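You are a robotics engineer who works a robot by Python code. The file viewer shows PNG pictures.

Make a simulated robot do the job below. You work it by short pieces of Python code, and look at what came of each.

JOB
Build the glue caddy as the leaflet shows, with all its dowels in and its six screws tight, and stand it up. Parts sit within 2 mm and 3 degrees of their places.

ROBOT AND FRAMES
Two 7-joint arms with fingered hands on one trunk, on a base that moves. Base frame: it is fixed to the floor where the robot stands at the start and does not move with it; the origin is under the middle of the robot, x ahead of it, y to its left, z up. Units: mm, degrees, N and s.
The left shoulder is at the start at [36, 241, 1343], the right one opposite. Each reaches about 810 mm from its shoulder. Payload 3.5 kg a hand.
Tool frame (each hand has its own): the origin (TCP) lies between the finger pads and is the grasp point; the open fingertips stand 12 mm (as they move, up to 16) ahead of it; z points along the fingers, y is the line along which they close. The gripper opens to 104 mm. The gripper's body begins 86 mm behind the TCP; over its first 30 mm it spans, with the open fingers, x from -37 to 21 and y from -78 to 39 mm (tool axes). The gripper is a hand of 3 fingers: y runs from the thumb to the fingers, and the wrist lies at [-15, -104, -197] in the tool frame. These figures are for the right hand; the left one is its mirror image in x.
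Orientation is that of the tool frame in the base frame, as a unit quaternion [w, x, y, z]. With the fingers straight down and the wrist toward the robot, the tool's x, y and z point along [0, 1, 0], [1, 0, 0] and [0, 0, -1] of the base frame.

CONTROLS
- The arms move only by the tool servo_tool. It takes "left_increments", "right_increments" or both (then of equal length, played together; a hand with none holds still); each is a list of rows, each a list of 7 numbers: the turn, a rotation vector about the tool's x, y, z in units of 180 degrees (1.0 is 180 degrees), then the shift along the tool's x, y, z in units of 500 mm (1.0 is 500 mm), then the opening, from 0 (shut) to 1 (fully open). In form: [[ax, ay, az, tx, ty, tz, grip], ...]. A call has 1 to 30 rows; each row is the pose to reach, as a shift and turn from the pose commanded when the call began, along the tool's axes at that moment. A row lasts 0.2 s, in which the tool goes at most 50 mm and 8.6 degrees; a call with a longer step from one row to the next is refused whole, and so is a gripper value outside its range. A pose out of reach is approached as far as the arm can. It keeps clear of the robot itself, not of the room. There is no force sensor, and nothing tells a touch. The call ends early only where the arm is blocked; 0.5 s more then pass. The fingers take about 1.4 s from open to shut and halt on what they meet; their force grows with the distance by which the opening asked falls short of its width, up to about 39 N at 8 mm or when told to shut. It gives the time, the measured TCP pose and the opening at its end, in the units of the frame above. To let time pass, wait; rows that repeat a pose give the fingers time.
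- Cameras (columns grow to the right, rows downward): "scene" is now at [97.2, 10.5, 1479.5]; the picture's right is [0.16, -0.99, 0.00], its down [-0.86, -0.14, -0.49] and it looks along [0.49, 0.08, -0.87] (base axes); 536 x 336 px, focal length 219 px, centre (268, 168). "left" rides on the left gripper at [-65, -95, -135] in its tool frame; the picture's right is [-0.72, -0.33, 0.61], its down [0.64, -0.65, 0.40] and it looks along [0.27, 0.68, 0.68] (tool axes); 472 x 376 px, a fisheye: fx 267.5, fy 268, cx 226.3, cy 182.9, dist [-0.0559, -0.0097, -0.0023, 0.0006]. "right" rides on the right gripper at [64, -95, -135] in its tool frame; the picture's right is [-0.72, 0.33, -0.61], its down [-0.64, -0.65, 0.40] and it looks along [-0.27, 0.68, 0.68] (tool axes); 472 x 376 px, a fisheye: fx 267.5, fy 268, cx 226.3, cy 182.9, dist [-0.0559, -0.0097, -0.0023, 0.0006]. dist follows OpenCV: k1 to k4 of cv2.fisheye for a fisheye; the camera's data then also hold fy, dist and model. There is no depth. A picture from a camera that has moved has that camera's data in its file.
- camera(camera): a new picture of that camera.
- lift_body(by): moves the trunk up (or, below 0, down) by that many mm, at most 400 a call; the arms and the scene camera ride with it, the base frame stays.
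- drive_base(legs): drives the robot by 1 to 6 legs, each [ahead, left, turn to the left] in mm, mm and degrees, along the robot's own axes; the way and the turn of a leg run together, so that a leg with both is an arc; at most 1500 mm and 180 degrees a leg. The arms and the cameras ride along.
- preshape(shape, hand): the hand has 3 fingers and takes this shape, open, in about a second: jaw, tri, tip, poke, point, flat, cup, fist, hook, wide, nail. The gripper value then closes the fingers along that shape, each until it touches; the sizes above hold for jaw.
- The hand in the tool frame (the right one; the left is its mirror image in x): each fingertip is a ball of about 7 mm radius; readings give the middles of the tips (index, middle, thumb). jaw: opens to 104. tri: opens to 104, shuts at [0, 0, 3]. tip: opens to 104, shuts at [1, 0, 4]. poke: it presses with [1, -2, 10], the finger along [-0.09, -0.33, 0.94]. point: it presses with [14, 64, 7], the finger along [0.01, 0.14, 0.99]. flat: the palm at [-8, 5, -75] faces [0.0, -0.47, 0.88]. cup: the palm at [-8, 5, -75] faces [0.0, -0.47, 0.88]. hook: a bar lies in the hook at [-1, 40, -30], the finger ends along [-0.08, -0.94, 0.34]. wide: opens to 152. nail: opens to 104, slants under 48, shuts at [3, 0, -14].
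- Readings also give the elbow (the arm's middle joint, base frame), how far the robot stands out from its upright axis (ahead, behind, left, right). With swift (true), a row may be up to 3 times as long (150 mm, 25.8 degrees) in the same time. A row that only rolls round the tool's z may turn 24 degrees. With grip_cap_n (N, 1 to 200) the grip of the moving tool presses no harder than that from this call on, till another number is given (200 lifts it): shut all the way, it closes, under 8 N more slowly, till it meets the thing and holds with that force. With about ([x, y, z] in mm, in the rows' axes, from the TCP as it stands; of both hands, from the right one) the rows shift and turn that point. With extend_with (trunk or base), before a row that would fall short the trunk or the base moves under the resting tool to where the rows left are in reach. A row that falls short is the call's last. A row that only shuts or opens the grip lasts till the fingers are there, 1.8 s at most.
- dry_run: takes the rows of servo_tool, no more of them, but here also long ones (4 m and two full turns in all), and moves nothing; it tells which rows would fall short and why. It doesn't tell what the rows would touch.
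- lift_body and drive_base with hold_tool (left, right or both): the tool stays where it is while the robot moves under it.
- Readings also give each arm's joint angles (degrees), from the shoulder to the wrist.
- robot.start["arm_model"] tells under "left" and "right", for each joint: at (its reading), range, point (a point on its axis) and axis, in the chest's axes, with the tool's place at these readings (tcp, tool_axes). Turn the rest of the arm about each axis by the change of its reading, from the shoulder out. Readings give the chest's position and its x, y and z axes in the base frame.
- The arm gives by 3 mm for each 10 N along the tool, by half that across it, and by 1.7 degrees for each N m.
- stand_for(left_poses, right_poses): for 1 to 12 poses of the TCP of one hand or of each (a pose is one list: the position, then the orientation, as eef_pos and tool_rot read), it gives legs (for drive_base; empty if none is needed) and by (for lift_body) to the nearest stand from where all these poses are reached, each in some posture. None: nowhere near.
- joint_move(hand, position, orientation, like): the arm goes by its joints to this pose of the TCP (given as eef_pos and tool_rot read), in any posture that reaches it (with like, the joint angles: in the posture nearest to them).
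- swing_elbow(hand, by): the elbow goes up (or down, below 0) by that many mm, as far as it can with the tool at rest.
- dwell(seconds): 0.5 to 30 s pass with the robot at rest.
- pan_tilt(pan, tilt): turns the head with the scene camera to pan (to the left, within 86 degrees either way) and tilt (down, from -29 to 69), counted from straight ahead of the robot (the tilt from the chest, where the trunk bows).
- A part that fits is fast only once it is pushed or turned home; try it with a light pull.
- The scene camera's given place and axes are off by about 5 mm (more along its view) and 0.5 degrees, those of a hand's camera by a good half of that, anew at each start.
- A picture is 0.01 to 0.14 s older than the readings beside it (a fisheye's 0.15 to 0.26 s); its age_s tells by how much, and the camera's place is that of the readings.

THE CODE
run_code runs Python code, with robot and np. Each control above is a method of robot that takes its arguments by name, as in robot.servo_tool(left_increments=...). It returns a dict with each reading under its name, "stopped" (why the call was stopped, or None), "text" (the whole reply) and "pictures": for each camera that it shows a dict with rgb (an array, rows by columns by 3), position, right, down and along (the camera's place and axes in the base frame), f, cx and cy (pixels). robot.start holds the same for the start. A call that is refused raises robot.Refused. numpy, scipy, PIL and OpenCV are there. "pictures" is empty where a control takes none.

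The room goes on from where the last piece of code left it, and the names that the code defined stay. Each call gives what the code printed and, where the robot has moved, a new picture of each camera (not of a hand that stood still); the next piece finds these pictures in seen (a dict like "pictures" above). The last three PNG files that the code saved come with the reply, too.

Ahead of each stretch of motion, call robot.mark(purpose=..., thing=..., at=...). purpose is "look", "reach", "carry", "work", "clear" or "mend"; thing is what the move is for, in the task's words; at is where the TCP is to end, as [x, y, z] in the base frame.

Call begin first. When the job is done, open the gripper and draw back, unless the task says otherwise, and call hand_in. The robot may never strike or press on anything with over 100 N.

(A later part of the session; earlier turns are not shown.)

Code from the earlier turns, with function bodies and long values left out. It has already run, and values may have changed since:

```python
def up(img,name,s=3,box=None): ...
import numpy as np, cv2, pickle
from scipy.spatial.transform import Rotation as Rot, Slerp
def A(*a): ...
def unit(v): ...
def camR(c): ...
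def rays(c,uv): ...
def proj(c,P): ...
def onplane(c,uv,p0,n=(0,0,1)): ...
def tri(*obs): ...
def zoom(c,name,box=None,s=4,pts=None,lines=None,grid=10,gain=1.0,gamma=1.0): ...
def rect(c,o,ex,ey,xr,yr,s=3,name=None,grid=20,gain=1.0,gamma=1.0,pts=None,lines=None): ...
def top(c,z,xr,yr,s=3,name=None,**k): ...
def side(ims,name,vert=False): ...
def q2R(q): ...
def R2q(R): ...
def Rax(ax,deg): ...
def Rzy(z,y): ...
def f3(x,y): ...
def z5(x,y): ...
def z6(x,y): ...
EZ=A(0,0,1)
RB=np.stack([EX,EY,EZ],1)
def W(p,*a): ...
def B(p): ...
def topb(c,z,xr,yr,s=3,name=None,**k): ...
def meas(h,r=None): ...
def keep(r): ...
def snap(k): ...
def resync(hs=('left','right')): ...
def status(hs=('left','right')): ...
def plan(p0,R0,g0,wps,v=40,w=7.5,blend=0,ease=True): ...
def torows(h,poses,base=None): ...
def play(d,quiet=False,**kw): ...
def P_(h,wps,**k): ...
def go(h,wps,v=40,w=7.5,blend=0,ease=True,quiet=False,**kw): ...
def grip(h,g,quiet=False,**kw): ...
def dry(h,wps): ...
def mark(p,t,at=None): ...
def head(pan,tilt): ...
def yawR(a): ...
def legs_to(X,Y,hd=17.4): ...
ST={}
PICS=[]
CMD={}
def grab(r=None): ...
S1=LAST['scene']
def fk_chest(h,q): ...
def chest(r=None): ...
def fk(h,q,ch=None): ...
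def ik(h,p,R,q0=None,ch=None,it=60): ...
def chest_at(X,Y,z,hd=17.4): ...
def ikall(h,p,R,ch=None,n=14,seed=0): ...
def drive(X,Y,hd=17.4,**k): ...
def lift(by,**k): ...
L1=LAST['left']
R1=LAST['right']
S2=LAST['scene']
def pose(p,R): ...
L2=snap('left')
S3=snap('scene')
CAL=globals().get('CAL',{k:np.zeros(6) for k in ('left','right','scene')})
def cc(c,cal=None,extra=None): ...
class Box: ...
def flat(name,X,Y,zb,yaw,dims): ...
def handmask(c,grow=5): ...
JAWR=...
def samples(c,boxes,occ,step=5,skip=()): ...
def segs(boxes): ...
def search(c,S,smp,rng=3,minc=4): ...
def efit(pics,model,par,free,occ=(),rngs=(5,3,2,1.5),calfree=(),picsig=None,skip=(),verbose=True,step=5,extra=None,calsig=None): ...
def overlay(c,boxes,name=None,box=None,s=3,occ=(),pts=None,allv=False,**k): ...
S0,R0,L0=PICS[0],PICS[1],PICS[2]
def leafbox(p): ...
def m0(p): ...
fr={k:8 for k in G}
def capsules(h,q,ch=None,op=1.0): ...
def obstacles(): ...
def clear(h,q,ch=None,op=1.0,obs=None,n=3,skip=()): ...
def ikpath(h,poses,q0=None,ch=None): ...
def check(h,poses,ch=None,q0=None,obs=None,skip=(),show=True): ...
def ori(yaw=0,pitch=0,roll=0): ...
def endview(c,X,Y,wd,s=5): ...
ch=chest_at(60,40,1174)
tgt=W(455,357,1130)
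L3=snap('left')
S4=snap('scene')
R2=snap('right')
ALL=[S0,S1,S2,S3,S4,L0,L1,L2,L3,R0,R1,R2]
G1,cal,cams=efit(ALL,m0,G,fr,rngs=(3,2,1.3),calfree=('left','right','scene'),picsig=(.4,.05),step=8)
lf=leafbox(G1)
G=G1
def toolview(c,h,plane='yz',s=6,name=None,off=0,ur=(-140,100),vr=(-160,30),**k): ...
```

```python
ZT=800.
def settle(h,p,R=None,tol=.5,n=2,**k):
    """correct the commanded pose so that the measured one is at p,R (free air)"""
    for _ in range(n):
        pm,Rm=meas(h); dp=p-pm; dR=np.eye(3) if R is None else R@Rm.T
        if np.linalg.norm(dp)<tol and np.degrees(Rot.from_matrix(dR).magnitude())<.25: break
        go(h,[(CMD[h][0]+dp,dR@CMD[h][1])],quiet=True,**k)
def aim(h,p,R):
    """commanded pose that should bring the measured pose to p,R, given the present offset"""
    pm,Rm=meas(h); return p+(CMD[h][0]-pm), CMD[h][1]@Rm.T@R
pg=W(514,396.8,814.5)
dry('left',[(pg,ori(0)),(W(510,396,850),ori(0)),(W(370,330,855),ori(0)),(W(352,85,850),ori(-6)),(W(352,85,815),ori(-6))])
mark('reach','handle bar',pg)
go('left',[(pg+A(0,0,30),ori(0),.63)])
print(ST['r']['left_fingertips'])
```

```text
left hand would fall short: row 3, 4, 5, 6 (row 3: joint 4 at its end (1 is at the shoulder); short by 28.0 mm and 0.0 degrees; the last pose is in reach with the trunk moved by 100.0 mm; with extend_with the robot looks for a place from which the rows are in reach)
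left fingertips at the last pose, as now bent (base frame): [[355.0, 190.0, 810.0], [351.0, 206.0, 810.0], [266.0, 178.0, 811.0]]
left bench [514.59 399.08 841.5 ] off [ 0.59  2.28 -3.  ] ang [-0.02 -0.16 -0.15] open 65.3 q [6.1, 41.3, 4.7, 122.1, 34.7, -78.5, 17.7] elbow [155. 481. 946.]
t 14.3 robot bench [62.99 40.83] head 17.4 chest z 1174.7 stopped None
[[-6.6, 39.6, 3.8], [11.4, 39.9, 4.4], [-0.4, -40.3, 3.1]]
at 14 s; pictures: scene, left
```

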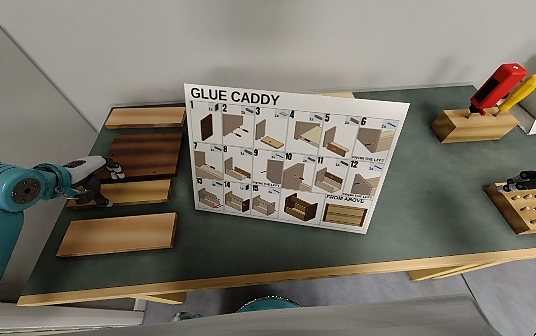

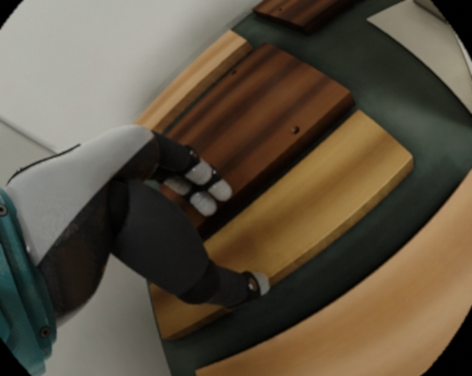

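```python
p,R=aim('left',pg,ori(0))
go('left',[(p,R,.63)],v=12)
print(ST['r']['left_fingertips'])
grip('left',0,grip_cap_n=25)
print(ST['r']['left_fingertips'])
L4=snap('left'); overlay(cc(L4),m0(G),'a.png',s=3,grid=20)
```

```text
left bench [512.6  395.41 817.5 ] off [-0.81  0.88  0.  ] ang [-0.12 -0.23 -0.15] open 65.4 q [4.0, 39.7, 3.3, 120.3, 32.1, -74.6, 17.1] elbow [146. 473. 942.]
t 15.5 robot bench [62.99 40.83] head 17.4 chest z 1174.7 stopped None
[[-6.6, 39.6, 3.8], [11.4, 39.9, 4.4], [-0.4, -40.3, 3.1]]
left bench [512.45 394.93 816.8 ] off [-0.96  0.41 -0.7 ] ang [-0.05 -0.32 -0.31] open 51.7 q [4.0, 39.6, 3.3, 120.2, 32.1, -74.6, 17.0] elbow [145. 471. 936.]
t 16.9 robot bench [62.99 40.83] head 17.4 chest z 1174.7 stopped None
[[-6.6, 36.7, 4.7], [11.8, 37.3, 3.9], [-0.3, -31.7, 3.0]]
at 17 s; pictures: scene, left, a.png
```

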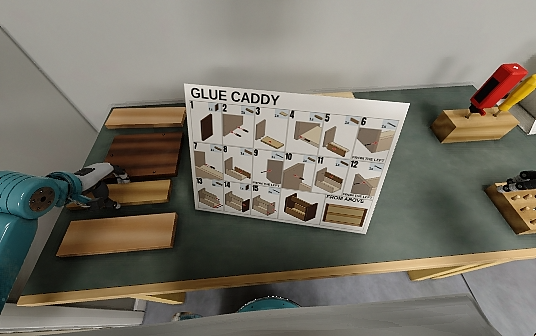

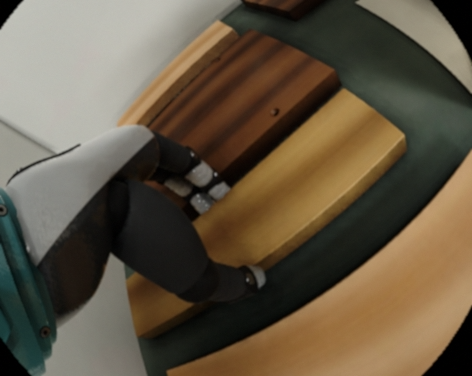

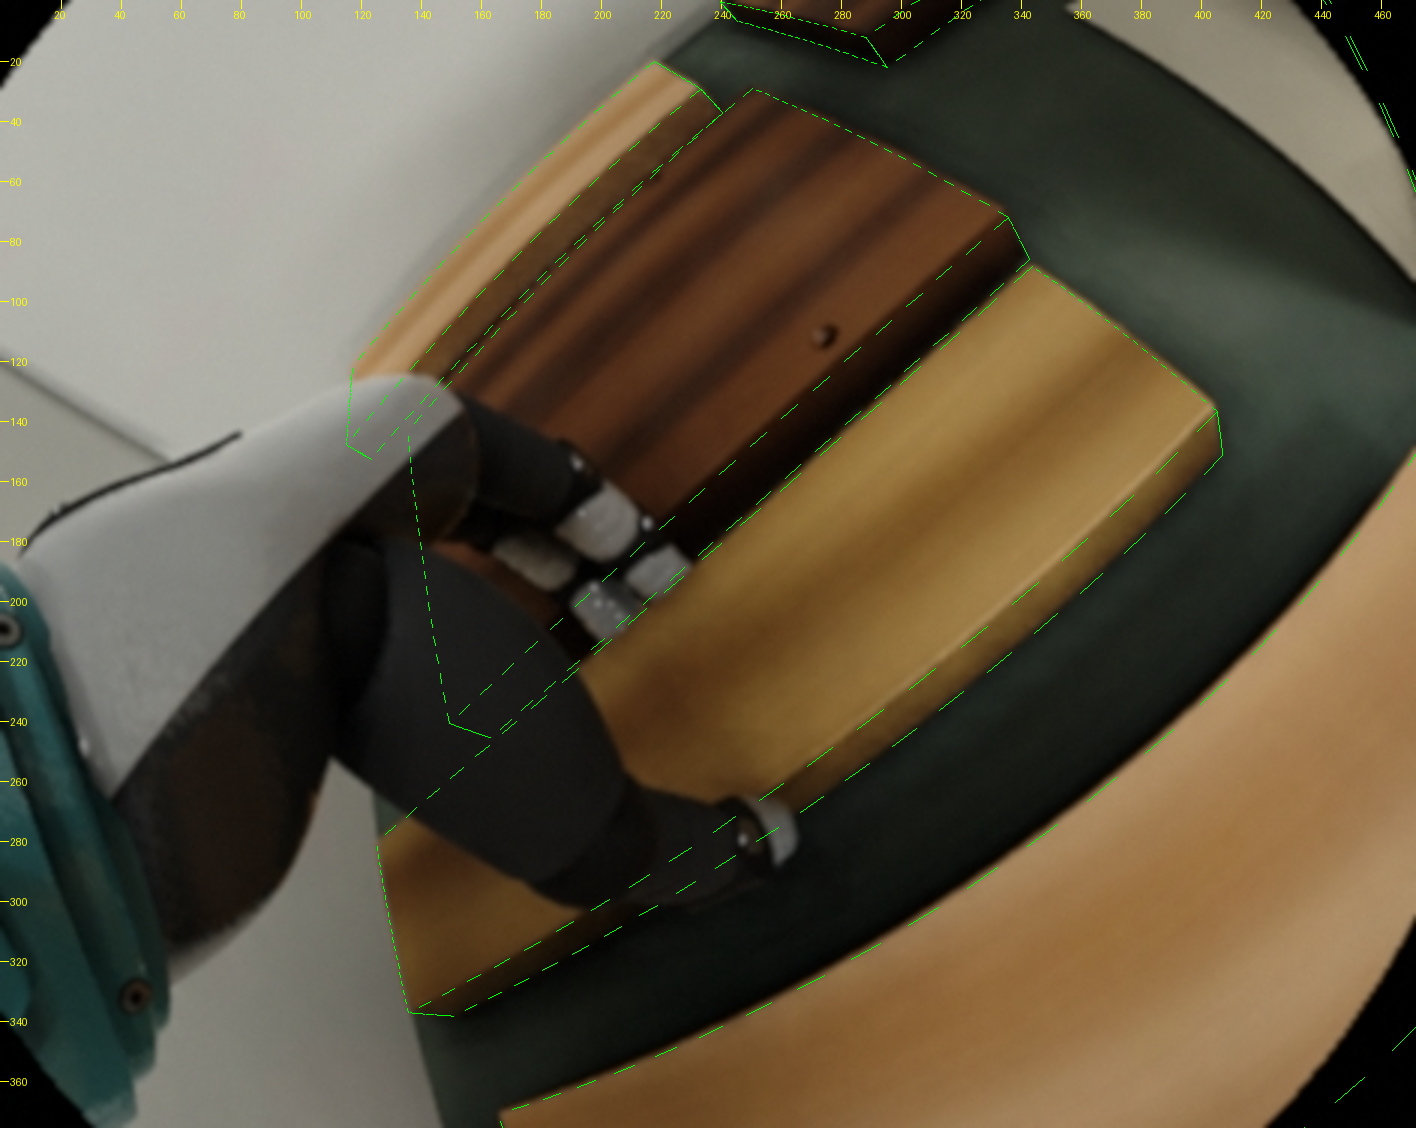

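```python
print(robot.camera(camera='left').keys())
mark('carry','handle bar',W(350,85,817))
lift(85)
path=[(W(385,330,885),ori(0)),(W(352,200,865),ori(-4)),(W(349,85,835),ori(-6))]
dry('left',path)
check('left',P_('left',path,blend=40),skip=('table',))
L5=snap('left'); print(ST['r']['left_fingertips'])
```

```text
dict_keys(['stopped', 'text', 'taken', 'pictures'])
left bench [513.68 394.86 899.4 ] off [0. 0. 0.] ang [0. 0. 0.] open 51.2 q [5.9, 42.1, -2.5, 115.1, 32.7, -72.6, 19.1] elbow [ 147.  481. 1033.]
right bench [ 332.51 -465.85 1010.5 ] off [0. 0. 0.] ang [0. 0. 0.] open 103.4 q [-30.3, 38.2, 62.8, 127.8, 69.3, -86.1, -9.9] elbow [  -3. -408. 1070.]
t 18.5 robot bench [62.99 40.83] head 17.4 chest z 1258.9 stopped None
left hand would fall short: row 4 (row 4: the arm would meet the robot's body; short by 30.0 mm and 1.0 degrees; the last pose is in reach with the trunk moved by 50.0 mm; with extend_with the robot looks for a place from which the rows are in reach)
left fingertips at the last pose, as now bent (base frame): [[346.0, 187.0, 833.0], [342.0, 203.0, 833.0], [277.0, 179.0, 834.0]]
left ik err 1.7 0.1 q end [-12.   6. -44. 127. -29. -79.  33.] elbow [ 45. 292. 963.] [(51, 'fing', 'leaf'), (61, 'elbow', 'doorhandle'), (73, 'upper', 'doorhandle'), (82, 'thumb', 'leaf')]
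[[-6.6, 36.7, 4.7], [11.8, 37.3, 3.9], [-0.3, -31.7, 3.0]]
at 19 s; pictures: scene, right, left
```

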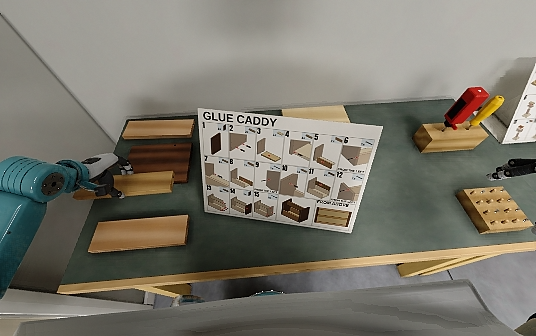

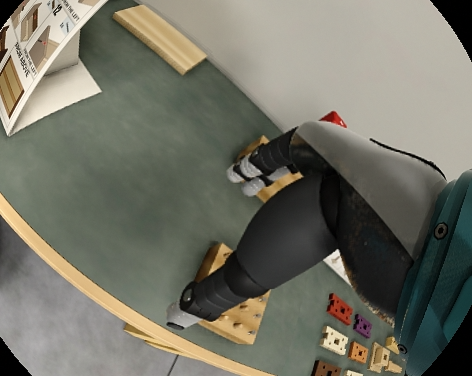

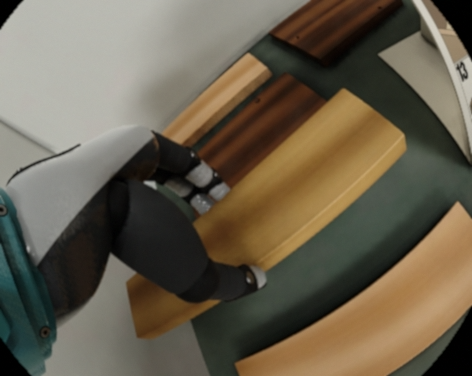

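```python
path=[(W(385,330,885),ori(0)),(W(352,200,865),ori(-4)),(W(349,85,826),ori(-6))]
r=go('left',path,blend=40,extend_with='trunk'); resync(['right'])
print(r['text'])
L6=snap('left'); S5=snap('scene')
zoom(L6,'a.png',s=3,grid=20,gamma=.8)
```

```text
left bench [350.61  84.83 826.  ] off [ 1.61 -0.17  0.  ] ang [0.07 0.32 0.37] open 50.4 q [-7.7, 11.5, -47.6, 115.0, -26.1, -72.2, 45.2] elbow [  65.  319. 1009.]
t 23.4 robot bench [62.99 40.83] head 17.4 chest z 1308.1 stopped None
t: 23.4
left_eef_pos: [309.2, 185.8, 826.0]
left_tool_rot: [-0.002, 0.631, 0.776, -0.002]
left_opening: 50.4
left_shape: jaw
left_fingertips: [[-6.6, 36.7, 4.7], [11.8, 37.3, 3.9], [0.8, -32.1, 3.3]]
left_joint angles: [-7.7, 11.5, -47.6, 115.0, -26.1, -72.2, 45.2]
left_elbow: [-33.2, 324.3, 1008.6]
right_eef_pos: [455.9, -346.5, 1060.5]
right_tool_rot: [0.0, 0.593, 0.806, 0.001]
right_opening: 103.4
right_shape: jaw
right_fingertips: [[6.0, 58.0, 2.7], [-10.6, 58.5, 3.9], [-0.4, -59.1, 2.0]]
right_joint angles: [-29.9, 39.3, 60.7, 127.0, 68.0, -86.4, -9.2]
right_elbow: [119.4, -395.6, 1118.2]
left joints allow a turn about the tool's z of: [290.0, -10.0]
moved under the tool (ahead, left, up): [0.0, 0.0, 50.0]
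trunk travel left (down, up): [-403.0, 351.0]
robot x, y, heading: [47.9, 57.8, 17.4]
stands out: [359.0, 240.0, 348.0, 562.0]
chest position: [67.0, 61.6, 1308.1]
chest axes: [[0.953, 0.2969, -0.0598], [-0.2974, 0.9547, 0.0], [0.0571, 0.0178, 0.9982]]
head pan, tilt: [-4.9, 55.0]
at 23 s; pictures: scene, right, left, a.png
```

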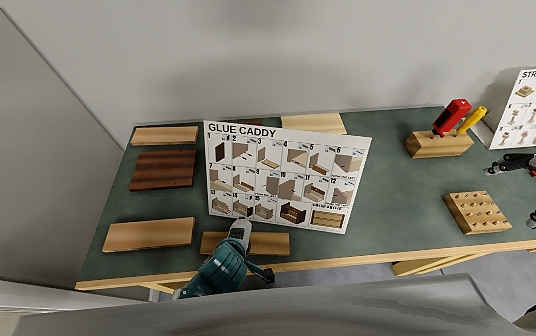

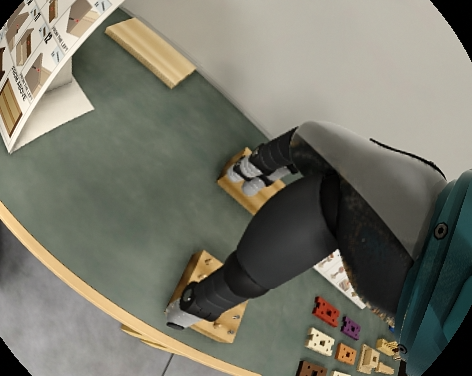

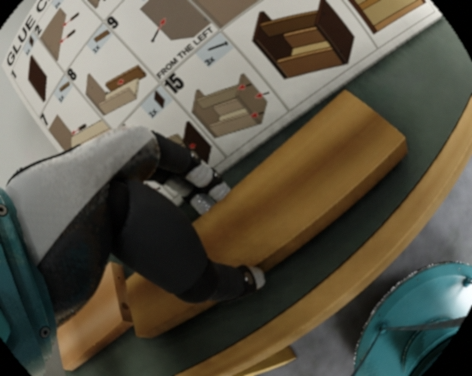

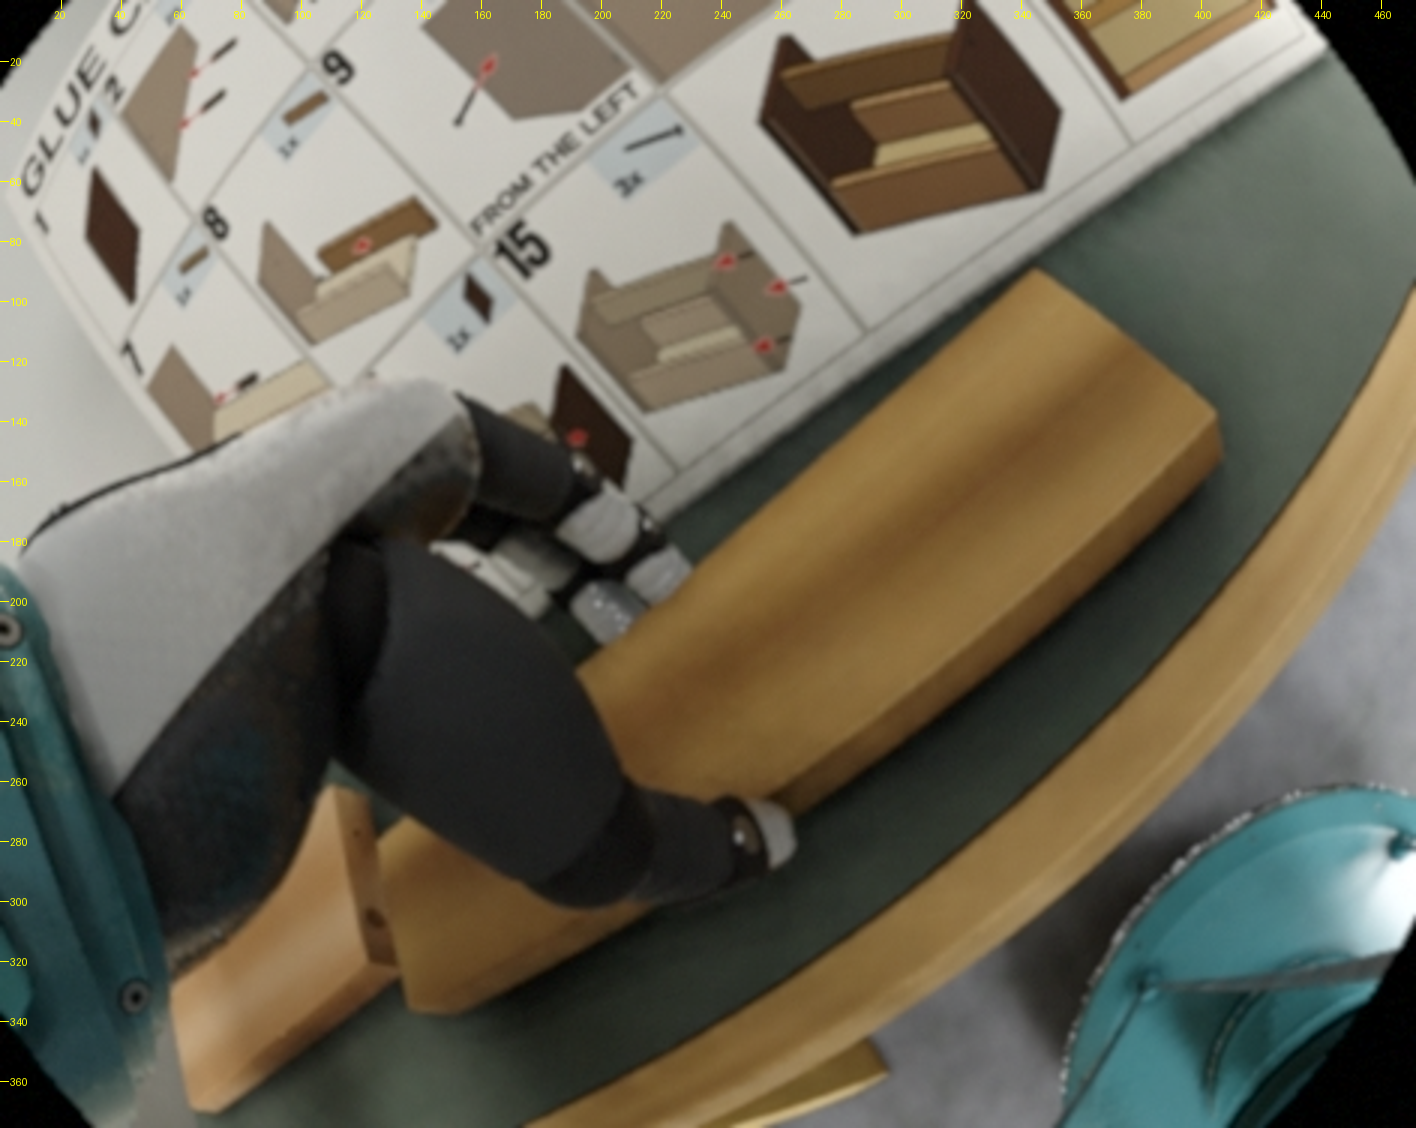

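```python
go('left',[(W(348,85,816),ori(-6))],v=8)
mark('clear','handle bar',W(348,85,850))
grip('left',.8,quiet=True)
pg=W(406.3,368.5,814)
mark('reach','front rail',pg)
path=[(W(349,90,856),ori(-6),.85),(W(400,340,870),ori(0),.94),(pg+A(0,0,25),ori(0),.94)]
dry('left',path)
go('left',path,blend=25)
L7=snap('left'); S6=snap('scene'); print(ST['r']['left_fingertips'])
overlay(cc(L7),m0(G),'a.png',s=3,grid=20)
```

```text
left bench [348.18  84.44 819.  ] off [ 0.18 -0.56  3.  ] ang [0.07 0.32 0.37] open 50.4 q [-8.1, 11.6, -47.6, 113.4, -26.5, -70.5, 45.9] elbow [  65.  321. 1010.]
t 24.1 robot bench [62.99 40.83] head 17.4 chest z 1308.1 stopped None
every row is in reach
left fingertips at the last pose, as now bent (base frame): [[325.0, 482.0, 837.0], [320.0, 498.0, 837.0], [229.0, 457.0, 838.0]]
left bench [404.59 367.11 841.1 ] off [-1.71 -1.39  2.1 ] ang [-0.14  0.18  0.17] open 97.2 q [-17.1, 49.1, -14.2, 117.6, 14.4, -49.6, 40.7] elbow [  59.  501. 1111.]
t 28.5 robot bench [62.99 40.83] head 17.4 chest z 1308.3 stopped None
[[-6.2, 54.4, 3.5], [11.1, 55.5, 3.7], [0.1, -57.5, 1.8]]
at 29 s; pictures: scene, left, a.png
```

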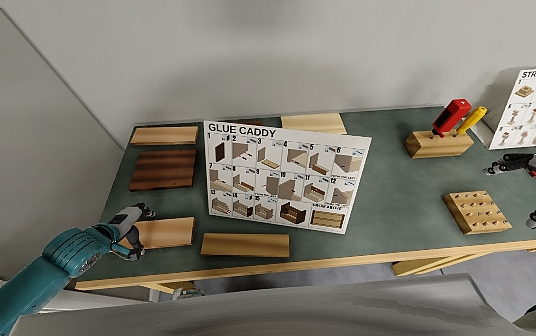

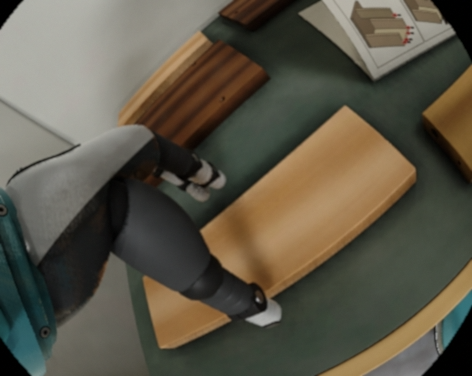

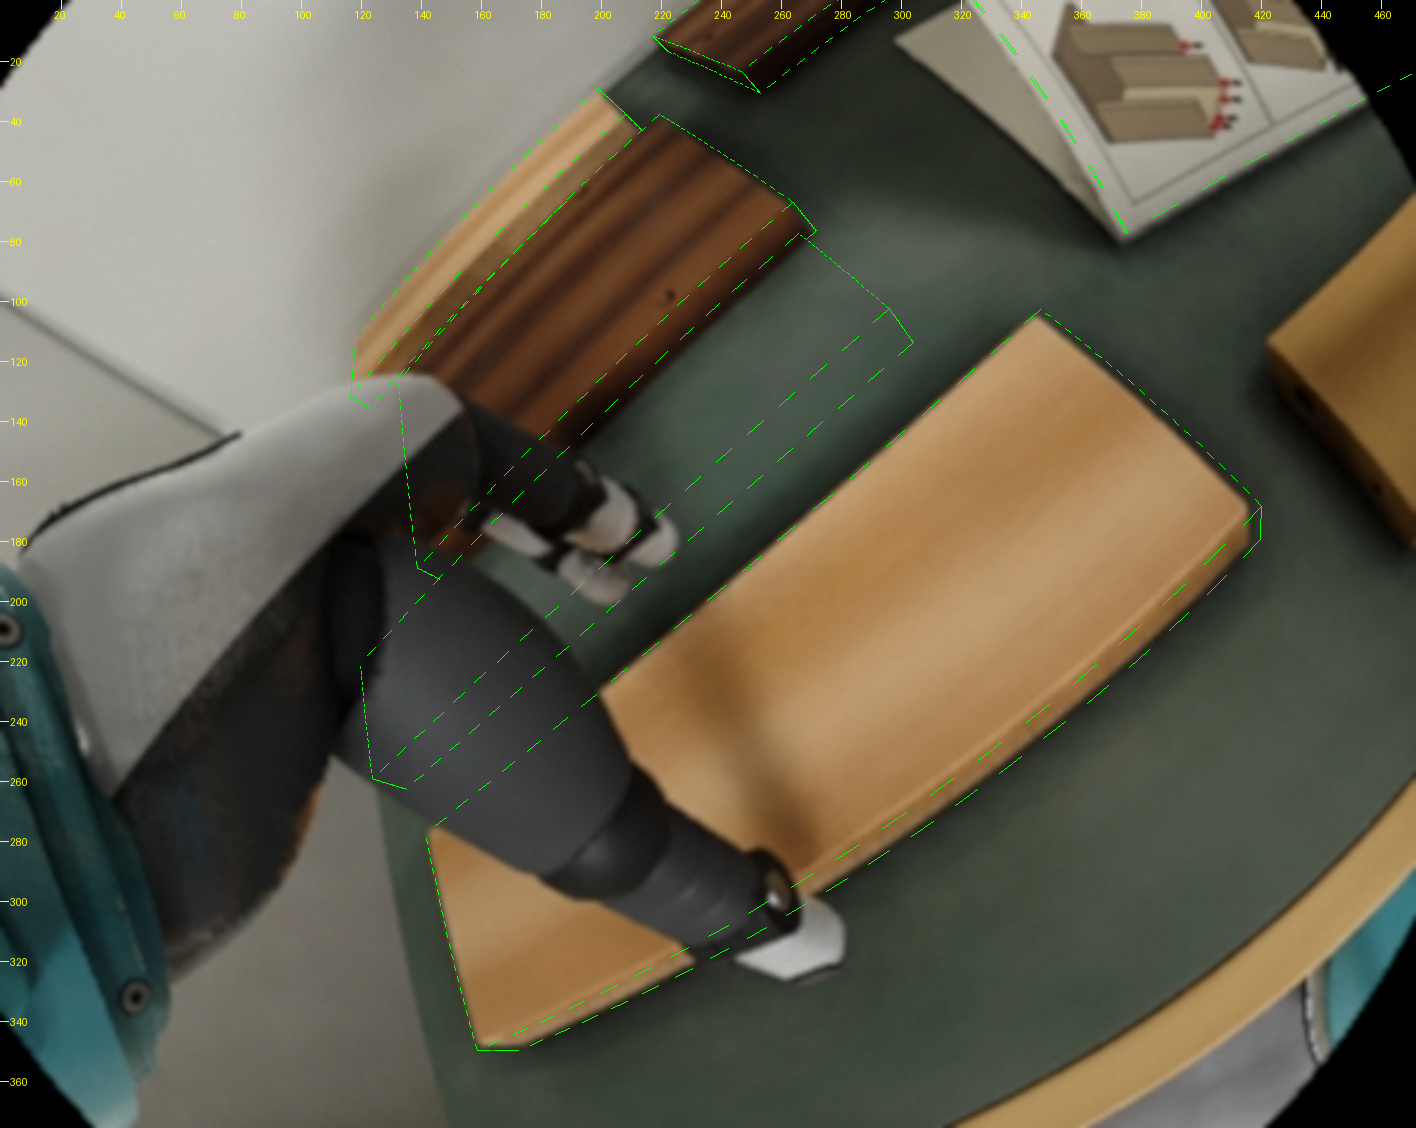

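```python
def automask(c):
    """mask of the own hand in a hand camera, from the fingertip readings"""
    h=c['name']; k=cc(c); p=A(c[h+'_eef_pos']); R=q2R(c[h+'_tool_rot']); m=np.zeros((376,472),np.uint8)
    body=[(0,180),(80,140),(135,120),(160,130),(165,175),(150,180),(190,205),(215,258),(225,300),(175,310),(112,255),(95,300),(55,330),(45,376),(0,376)]
    kn=[(165,150),(150,172),(205,275)]
    if h=='right': body=[(452-x if x>0 else 472,y-4) for x,y in body]; kn=[(452-x,y-4) for x,y in kn]
    polys=[body]
    for t,k0,r0 in zip(c[h+'_fingertips'],kn,(26,16,36)):
        P3=p+R@A(t); u=proj(k,P3); r=267*10.5/np.linalg.norm(P3-k['position'])+3
        a=np.linspace(0,2*np.pi,16); cir=np.stack([np.cos(a),np.sin(a)],1)
        polys.append(cv2.convexHull(np.r_[u+r*cir,A(k0)+r0*cir].astype(np.int32))[:,0].tolist())
    c['masks']=polys; return c
for c in (L4,L6,L7): automask(c)
def m1(p): return [b for b in m0(p) if b.name!='handle']
fr1={k:v for k,v in fr.items() if k[0]!='h'}
G2,cal2,cams=efit([S0,S3,S4,S5,S6,L1,L2,L3,L4,L6,L7,R0,R1,R2],m1,G,fr1,rngs=(4,2,1.3),calfree=('left','right','scene'),picsig=(1.,.12),step=9,verbose=2)
```

```text
zt=800.58(2.24) L=250.41(0.72) rW=80.64(0.25) rT=16.17(0.24) sW=160.40(0.56) sH=210.62(0.61) sT=16.86(0.36) bW=123.58(0.86) bT=16.29(0.51) r1X=407.19(1.85) r1Y=370.45(1.77) r1a=0.01(0.14) AX=644.81(1.98) AY=370.09(1.86) Aa=-0.02(0.18) BX=772.64(1.98) BY=112.89(1.87) Ba=-1.26(0.32) r2X=811.61(2.19) r2Y=398.15(2.08) r2a=-3.31(0.27) bX=807.36(2.04) bY=-200.79(1.97) ba=0.02(0.31) kX=384.35(2.03) kY=-622.02(2.01) ka=-0.09(0.27) kW=120.80(0.54) kT=35.46(0.56) cX=648.01(2.26) cY=-631.40(2.22) ca=-0.33(0.34) cW=71.44(0.91) cL=190.49(1.23) cT=68.94(0.70) lX=406.05(1.65) lY=-2.80(1.56) lz=805.35(2.25) lyaw=-13.75(0.14) ltilt=30.28(0.15) lW=421.57(0.89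) lH=300.47(0.70)
cal left [ 1.69  0.26  1.3  -0.18 -0.1  -0.01] [1.8  1.71 2.1  0.1  0.1  0.1 ]
cal right [ 1.24  0.73  1.59 -0.12 -0.19 -0.07] [1.96 1.89 2.15 0.14 0.15 0.12]
cal scene [  1.93   0.8  -10.54  -0.5   -0.46   0.26] [1.84 1.88 2.27 0.1  0.1  0.12]
resid [(0, 109, 0.08), (10, 185, 0.09), (12, 243, 0.1), (17, 213, 0.1), (19, 209, 0.11), (8, 146, 0.14), (9, 169, 0.2), (11, 208, 0.13), (14, 131, 0.13), (16, 69, 0.13), (18, 188, 0.1), (1, 93, 0.15), (7, 107, 0.12), (13, 75, 0.13)]
[[ 0.02  0.1  -0.32 -0.01  0.    0.01]
 [ 0.1  -0.01 -0.14 -0.   -0.    0.  ]
 [-0.06  0.13  0.09 -0.   -0.01  0.  ]
 [ 0.03 -0.07  0.09 -0.01 -0.01 -0.  ]
 [-0.01 -0.12  0.07 -0.   -0.01  0.01]
 [ 0.31  0.22  0.24 -0.07 -0.    0.  ]
 [ 0.45  0.03  0.21 -0.02 -0.08  0.01]
 [-0.4  -0.39  0.66  0.08 -0.01 -0.  ]
 [ 0.52  0.59  1.15 -0.01 -0.02  0.05]
 [-0.46  0.55 -0.09  0.01 -0.02 -0.08]
 [-0.24 -0.96 -2.08 -0.02  0.11  0.02]
 [-0.01  0.16 -0.59  0.01 -0.04  0.07]
 [ 0.15 -0.24  0.49  0.01  0.01 -0.08]
 [ 0.    0.16  0.2  -0.04  0.   -0.01]]
at 29 s; pictures: none, as the robot has not moved
```

```python
r=robot.camera(camera='left'); print(r['text'],r['taken']); c=r['pictures']['left']
print(c['position'],L7['position'],c['along'],L7['along'],c['age_s'],L7['age_s'],np.abs(c['rgb'].astype(int)-L7['rgb']).mean())
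c2=seen['left']; print(c2['position'],np.abs(c2['rgb'].astype(int)-L7['rgb']).mean())
for c in PICS:
    if c['name']!='scene':
        h=c['name']; p=A(c[h+'_eef_pos']); R=q2R(c[h+'_tool_rot']); print(c['id'],h,(c['position']-p)@R,(camR(c).T@R)[2],c['age_s'])
```

```text
taken 
[206.5 382.3 975.7] [206.5 382.3 975.7] [ 0.57  0.46 -0.68] [ 0.57  0.46 -0.68] 0.218 0.218 7.256538120567376
[206.5 382.3 975.7] 5.961272764154345
1 right [  64.6  -95.1 -136.1] [-0.27  0.68  0.68] 0.197
2 left [ -64.2  -95.5 -133.8] [0.27 0.68 0.68] 0.214
4 right [  64.6  -95.1 -136.1] [-0.27  0.68  0.68] 0.206
5 left [ -64.2  -95.5 -133.8] [0.27 0.68 0.68] 0.224
7 right [  66.53  -96.52 -135.3 ] [-0.27  0.68  0.68] 0.216
8 left [ -64.73  -94.07 -136.1 ] [0.27 0.68 0.68] 0.234
9 left [ -64.53  -94.74 -134.36] [0.27 0.68 0.68] 0.221
11 left [ -63.69  -95.25 -133.34] [0.27 0.68 0.68] 0.228
13 right [  66.71  -94.99 -136.07] [-0.27  0.68  0.68] 0.21
14 left [ -64.48  -93.65 -136.04] [0.27 0.68 0.68] 0.227
15 left [ -64.49  -95.89 -134.57] [0.27 0.68 0.68] 0.23
16 left [ -64.44  -94.09 -135.61] [0.27 0.68 0.68] 0.224
18 left [ -64.1   -93.84 -134.15] [0.27 0.68 0.68] 0.218
at 29 s; pictures: none, as the robot has not moved
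```

```python
L8=automask(snap('left'))
g1=cv2.cvtColor(L7['rgb'],cv2.COLOR_RGB2GRAY); g2=cv2.cvtColor(L8['rgb'],cv2.COLOR_RGB2GRAY)
print(g1.mean(),g2.mean())
pts=np.float32([[346,104],[416,170],[160,348],[374,80],[223,98],[278,312],[220,180]]).reshape(-1,1,2)
g2n=np.clip(g2*(g1.mean()/g2.mean()),0,255).astype(np.uint8)
p2,_,_=cv2.calcOpticalFlowPyrLK(g1,g2n,pts,None,winSize=(21,21)); print((p2-pts)[:,0])
for c in (L7,L8):
    efit([c],m1,G,{'zt':.01},rngs=(4,2,1.3),picsig=(3,.1),verbose=2)
for c in PICS:
    if c['name']=='left':
        h=c['name']; R=q2R(c[h+'_tool_rot']); M=R.T@camR(c)
        if c['id']==2: M0=M
        print(c['id'],np.degrees(Rot.from_matrix(M@M0.T).as_rotvec()))
```

```text
92.69201902271908 92.35362197980527
[[ 0.    0.01]
 [-0.02 -0.  ]
 [ 0.01 -0.01]
 [-0.01 -0.01]
 [ 0.02 -0.04]
 [-0.02  0.  ]
 [ 0.   -0.  ]]
zt=800.09(0.01)
resid [(18, 294, 0.15)]
[[-0.   -0.6  -3.2  -0.04  0.11 -0.02]]
zt=800.09(0.01)
resid [(20, 297, 0.16)]
[[-0.06 -0.56 -3.21 -0.03  0.12 -0.03]]
2 [0. 0. 0.]
5 [-0.   -0.   -0.01]
8 [-0.05  0.02 -0.01]
9 [ 0.2   0.05 -0.06]
11 [-0.06  0.21 -0.03]
14 [ 0.06  0.08 -0.1 ]
15 [-0.06  0.1  -0.04]
16 [ 0.05  0.14 -0.17]
18 [-0.08 -0.05 -0.02]
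20 [-0.08 -0.05 -0.02]
at 29 s; pictures: none, as the robot has not moved
```

```python
pg=W(407,369.5,813.5)
mark('reach','front rail',pg)
go('left',[(pg+W(.8,.6,-1),ori(0),.9)],v=12)
grip('left',0,grip_cap_n=28); print(ST['r']['left_fingertips'])
L9=automask(snap('left'))
path=[(W(400,365,870),ori(0)),(W(375,335,885),ori(-60)),(W(360,290,885),ori(-120)),(W(350,200,880),ori(-178)),(W(351,85,870),ori(-186)),(W(351,85,835),ori(-186))]
dry('left',path)
check('left',P_('left',path,blend=20),skip=('table',))
```

```text
left bench [405.68 369.91 814.4 ] off [-2.12 -0.19  1.9 ] ang [-0.07  0.09  0.17] open 95.5 q [-16.0, 46.7, -16.0, 112.1, 12.8, -45.6, 39.4] elbow [  61.  490. 1099.]
t 30.0 robot bench [62.99 40.83] head 17.4 chest z 1308.3 stopped None
left bench [405.68 369.91 814.5 ] off [-2.12 -0.19  2.  ] ang [-0.04  0.25  0.01] open 78.9 q [-15.9, 46.8, -16.1, 112.1, 13.0, -45.7, 39.3] elbow [  61.  490. 1099.]
t 31.7 robot bench [62.99 40.83] head 17.4 chest z 1308.3 stopped None
[[-5.1, 45.7, 4.2], [10.5, 46.7, 3.5], [-1.3, -42.4, 3.4]]
left hand would fall short: row 8, 9 (row 8: the arm would meet the robot's body; short by 20.0 mm and 113.0 degrees; another posture of the arm reaches the last pose; with extend_with the robot looks for a place from which the rows are in reach)
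left fingertips at the last pose, as now bent (base frame): [[264.0, 182.0, 832.0], [266.0, 165.0, 833.0], [351.0, 195.0, 833.0]]
left ik err 0.2 0.0 q end [  46.    8.  -76.   74.   75. -102. -121.] elbow [ 314.  295. 1090.] [(-2, 'wrist', 'leafback'), (21, 'fore', 'leafback'), (21, 'palm', 'leafback'), (23, 'wrist', 'leaf')]
at 32 s; pictures: scene, left
```

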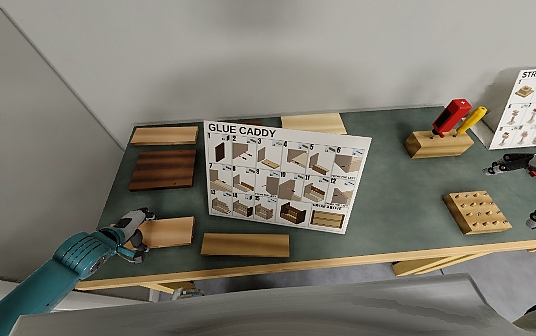

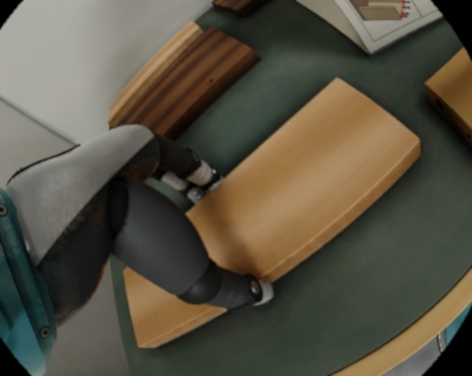

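```python
def obstacles():
    lf=leafbox(G)
    return [lf,Box('leafback',W(560,-40,900),Rax(EZ,G['lyaw'])@RB,(30,330,190)),Box('table',W(590,-135,787),RB,(596,1352,26)),Box('wallB',W(1010,0,1000),RB,(200,4000,2400)),Box('wallL',W(0,770,1000),RB,(3000,200,2400)),
            Box('doorhandle',W(170,650,1030),RB,(170,90,160)),flat('block',G['kX'],G['kY'],800,0,(121,121,52)),flat('rack',G['cX'],G['cY'],800,0,(72,190,70)),
            flat('red',650,-588,870,0,(44,44,190)),flat('yellow',650,-676,870,0,(28,28,135)),Box('leaf2',W(740,-1080,930),RB,(190,430,260))]
for X,Y in [(440,385),(480,390),(400,385)]:
    path=[(W(410,370,850),ori(0)),(W(X,Y,862),ori(-60)),(W(X,Y,865),ori(-120)),(W(X-20,Y-20,865),ori(-175)),(W(345,260,865),ori(-186)),(W(345,95,858),ori(-186)),(W(349,85,835),ori(-186))]
    print(X,Y); dry('left',path)
    check('left',P_('left',path,blend=20),skip=('table',))
```

```text
440 385
left hand would fall short: row 8, 9, 10 (row 8: joint 6, 7 at its end (1 is at the shoulder); short by 19.0 mm and 75.0 degrees; another posture of the arm reaches the last pose; with extend_with the robot looks for a place from which the rows are in reach)
left fingertips at the last pose, as now bent (base frame): [[262.0, 182.0, 832.0], [264.0, 165.0, 833.0], [349.0, 195.0, 833.0]]
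left ik err 0.1 0.0 q end [  45.    8.  -75.   75.   74. -103. -121.] elbow [ 310.  295. 1087.] [(25, 'wrist', 'leaf'), (26, 'upper', 'doorhandle'), (29, 'elbow', 'doorhandle'), (36, 'fore', 'doorhandle')]
480 390
left hand would fall short: row 9, 10, 11 (row 9: joint 6, 7 at its end (1 is at the shoulder); short by 25.0 mm and 77.0 degrees; another posture of the arm reaches the last pose; with extend_with the robot looks for a place from which the rows are in reach)
left fingertips at the last pose, as now bent (base frame): [[262.0, 182.0, 832.0], [264.0, 165.0, 833.0], [349.0, 195.0, 833.0]]
left ik err 0.2 0.0 q end [  46.    8.  -76.   75.   75. -102. -121.] elbow [ 312.  295. 1089.] [(25, 'wrist', 'leaf'), (26, 'upper', 'doorhandle'), (29, 'elbow', 'doorhandle'), (36, 'fore', 'doorhandle')]
400 385
left hand would fall short: row 8, 9, 10 (row 8: the arm would meet the robot's body; short by 16.0 mm and 80.0 degrees; another posture of the arm reaches the last pose; with extend_with the robot looks for a place from which the rows are in reach)
left fingertips at the last pose, as now bent (base frame): [[262.0, 182.0, 832.0], [264.0, 165.0, 833.0], [349.0, 195.0, 833.0]]
left ik err 0.1 0.0 q end [  44.    8.  -73.   75.   73. -104. -121.] elbow [ 308.  294. 1084.] [(25, 'wrist', 'leaf'), (28, 'upper', 'doorhandle'), (30, 'elbow', 'doorhandle'), (38, 'fore', 'doorhandle')]
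at 32 s; pictures: scene
```

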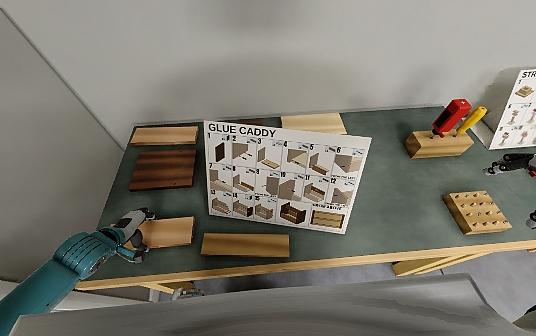

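```python
p0=CMD['left'][0]
mark('carry','front rail',W(349,85,832))
path=[(p0+W(-8,-5,38),ori(0)),(W(356,260,856),ori(-3)),(W(348,90,852),ori(-6)),(W(348,85,838),ori(-6))]
dry('left',path)
go('left',path,blend=18)
L10=automask(snap('left')); print(ST['r']['left_fingertips'])
```

```text
every row is in reach
left fingertips at the last pose, as now bent (base frame): [[354.0, 188.0, 835.0], [351.0, 205.0, 836.0], [266.0, 175.0, 836.0]]
left bench [349.32  84.4  840.9 ] off [ 1.32 -0.6   2.9 ] ang [0.1  0.06 0.21] open 75.2 q [-7.0, 12.3, -48.8, 117.8, -25.7, -75.0, 45.1] elbow [  70.  325. 1009.]
t 34.3 robot bench [62.99 40.83] head 17.4 chest z 1307.8 stopped None
[[-5.1, 45.7, 4.2], [10.5, 46.7, 3.5], [0.1, -40.8, 2.2]]
at 34 s; pictures: scene, left
```

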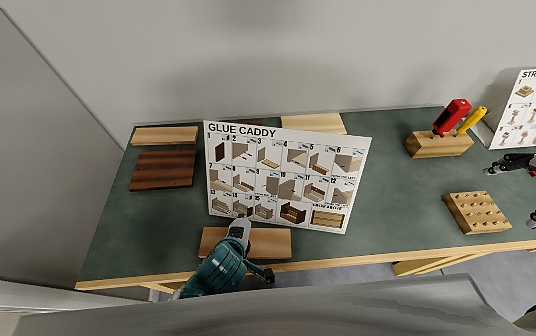

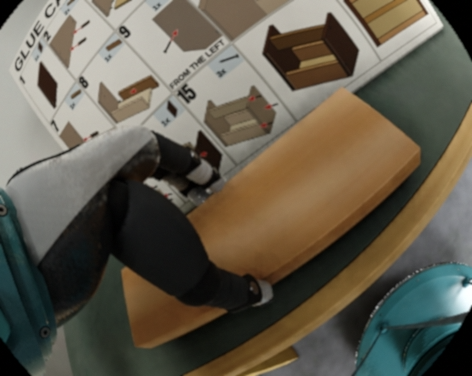

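```python
go('left',[(W(348,85,830),ori(-6))],v=8)
mark('clear','front rail',W(352,100,880))
grip('left',1,quiet=True)
go('left',[(W(349,90,868),ori(-6),1),(W(420,290,900),ori(-25),1),(W(520,365,950),ori(-50),1)],blend=25)
def chest_at(X,Y,z,hd=17.4):
    a=np.interp(z,[900,1175,1259,1308,1344,1450],[19,8.84,5.5,3.43,2.5,0]); dx=np.interp(z,[900,1175,1259,1308,1344,1450],[120,54.2,33,19.4,12,0])
    return W(X,Y,0)+Rax(EZ,hd)@A(dx,0,z),Rax(EZ,hd)@Rax((0,1,0),a)
def Rb(z,y): return Rzy(W(*z),W(*y))
P2=lambda yw:ori(yw,90)
P1=lambda yw:Rax(EZ,yw)@Rb((1,0,0),(0,0,-1))
for st in [(-190,40,1198),(-190,40,1100),(-120,40,1100),(-250,40,1100)]:
    ch=chest_at(*st); print(st)
    ps=plan(W(330,370,870),ori(30),1,[(W(190,360,860),ori(20,60),.7),(W(190,350,809),P2(15),.7),(W(277,370,809),P2(15),.7)])
    q0,_,_=ik('left',ps[0][0],ps[0][1],None,ch)
    q=check('left',ps,ch,q0,skip=('table',))
    ps=plan(ps[-1][0],ps[-1][1],0,[(W(290,370,900),ori(15,75)),(W(335,370,1020),ori(0,0))])
    q=check('left',ps,ch,q,skip=('table',))
```

```text
left bench [348.88  84.33 835.7 ] off [ 0.88 -0.67  5.7 ] ang [-0.19 -0.13  0.21] open 75.1 q [-7.3, 12.5, -48.7, 116.7, -26.0, -73.5, 45.8] elbow [  66.  325. 1011.]
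t 34.8 robot bench [62.99 40.83] head 17.4 chest z 1307.9 stopped None
left bench [520.48 365.37 951.3 ] off [0.48 0.37 1.3 ] ang [0.14 0.49 0.14] open 102.9 q [27.4, 58.4, -30.5, 95.5, 81.6, -58.8, -35.0] elbow [ 198.  527. 1161.]
t 39.4 robot bench [62.99 40.83] head 17.4 chest z 1308.3 stopped None
(-190, 40, 1198)
left ik err 0.2 0.0 q end [  11.   27.  -45.   59. -119.  -90.  152.] elbow [-86. 398. 918.] [(104, 'elbow', 'doorhandle'), (110, 'elbow', 'wallL'), (114, 'upper', 'doorhandle'), (119, 'upper', 'wallL')]
left ik err 0.1 0.0 q end [ 56.  58. -32. 113.  54. -87.  36.] elbow [  22.  529. 1099.] [(47, 'elbow', 'doorhandle'), (47, 'upper', 'doorhandle'), (57, 'fore', 'doorhandle'), (59, 'elbow', 'wallL')]
(-190, 40, 1100)
left ik err 27.2 4.6 q end [  26.   51.  -76.   95.  -96. -101.  130.] elbow [-38. 499. 895.] [(55, 'elbow', 'doorhandle'), (63, 'upper', 'doorhandle'), (64, 'upper', 'wallL'), (66, 'elbow', 'wallL')]
left ik err 15.6 1.6 q end [ 90.  66. -52. 114.  71. -91.  41.] elbow [  45.  548. 1086.] [(18, 'upper', 'doorhandle'), (22, 'elbow', 'doorhandle'), (28, 'fore', 'doorhandle'), (38, 'upper', 'wallL')]
(-120, 40, 1100)
left ik err 60.5 12.6 q end [  15.   55.  -74.  102. -103. -107.  127.] elbow [ -8. 511. 901.] [(4, 'elbow', 'doorhandle'), (7, 'upper', 'doorhandle'), (17, 'fore', 'doorhandle'), (63, 'upper', 'wallL')]
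left ik err 51.9 12.1 q end [ 72.  72. -29. 129.  75. -97.  46.] elbow [  76.  563. 1066.] [(-10, 'upper', 'doorhandle'), (-7, 'elbow', 'doorhandle'), (0, 'fore', 'doorhandle'), (35, 'upper', 'wallL')]
(-250, 40, 1100)
left ik err 0.1 0.0 q end [  19.   42.  -53.   86. -104.  -83.  135.] elbow [-108.  465.  861.] [(79, 'elbow', 'wallL'), (83, 'upper', 'wallL'), (89, 'elbow', 'doorhandle'), (93, 'fore', 'wallL')]
left ik err 0.1 0.0 q end [ 82.  51. -38.  99.  59. -97.  31.] elbow [  40.  505. 1051.] [(56, 'elbow', 'doorhandle'), (56, 'upper', 'doorhandle'), (58, 'elbow', 'wallL'), (60, 'upper', 'wallL')]
at 39 s; pictures: scene, left
```

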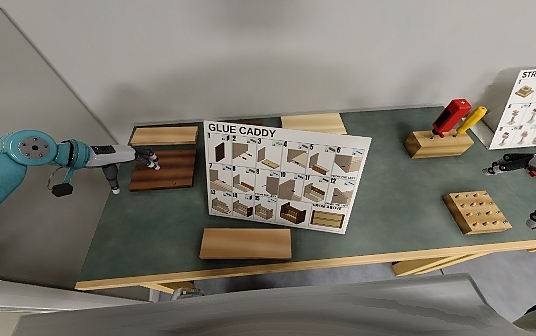

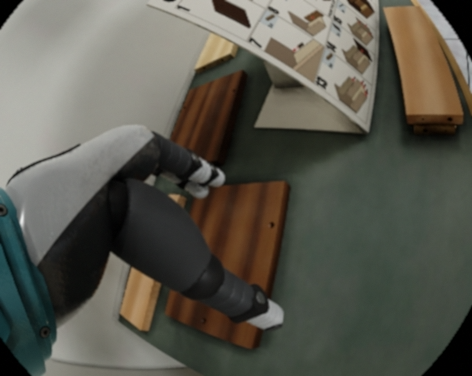

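```python
pd=W(630,368,829)
mark('reach','side panel',pd)
go('left',[(W(545,385,955),ori(-32),1)],quiet=True)
drive(72,-40,hold_tool='left')
lift(-110)
path=[(pd+A(0,0,12),ori(-30),1)]
dry('left',path); check('left',P_('left',path),skip=('table',))
go('left',path)
L11=automask(snap('left'))
def m2(p): return [b for b in m0(p) if b.name in('A','B','rail2','leaf')]
overlay(cc(L11),m2(G),'a.png',s=3,grid=20)
```

```text
left bench [544.11 384.27 958.5 ] off [0. 0. 0.] ang [0. 0. 0.] open 102.9 q [23.8, 63.9, -24.4, 86.4, 84.0, -54.0, -31.0] elbow [ 188.  462. 1185.]
right bench [ 339.66 -548.68 1061.2 ] off [0. 0. 0.] ang [0. 0. 0.] open 103.4 q [-29.9, 39.3, 60.7, 127.0, 68.0, -86.4, -9.2] elbow [   6. -493. 1119.]
t 43.2 robot bench [ 73.69 -43.74] head 17.3 chest z 1309.1 stopped None
left bench [545.63 384.43 851.  ] off [0. 0. 0.] ang [0. 0. 0.] open 102.9 q [16.3, 64.4, -12.8, 92.7, 82.0, -55.2, -29.5] elbow [ 187.  467. 1063.]
right bench [ 337.86 -550.11  951.7 ] off [0. 0. 0.] ang [0. 0. 0.] open 103.4 q [-30.7, 36.3, 66.0, 129.3, 71.3, -85.9, -11.3] elbow [   6. -486. 1011.]
t 45.1 robot bench [ 73.54 -43.9 ] head 17.3 chest z 1200.5 stopped None
every row is in reach
left fingertips at the last pose, as now bent (base frame): [[544.0, 521.0, 834.0], [550.0, 537.0, 834.0], [433.0, 551.0, 836.0]]
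left ik err 0.2 0.0 q end [ 39.  50. -23.  74.  73. -61. -33.] elbow [ 267.  418. 1038.] [(88, 'elbow', 'doorhandle'), (94, 'upper', 'doorhandle'), (104, 'fore', 'doorhandle'), (152, 'wrist', 'wallL')]
left bench [629.52 367.57 837.  ] off [-0.48 -0.43 -4.  ] ang [ 0.11  0.04 -0.31] open 102.9 q [39.1, 49.5, -23.2, 73.5, 72.4, -61.3, -32.9] elbow [ 268.  422. 1036.]
t 46.4 robot bench [ 73.66 -43.83] head 17.3 chest z 1200.3 stopped None
at 46 s; pictures: scene, right, left, a.png
```

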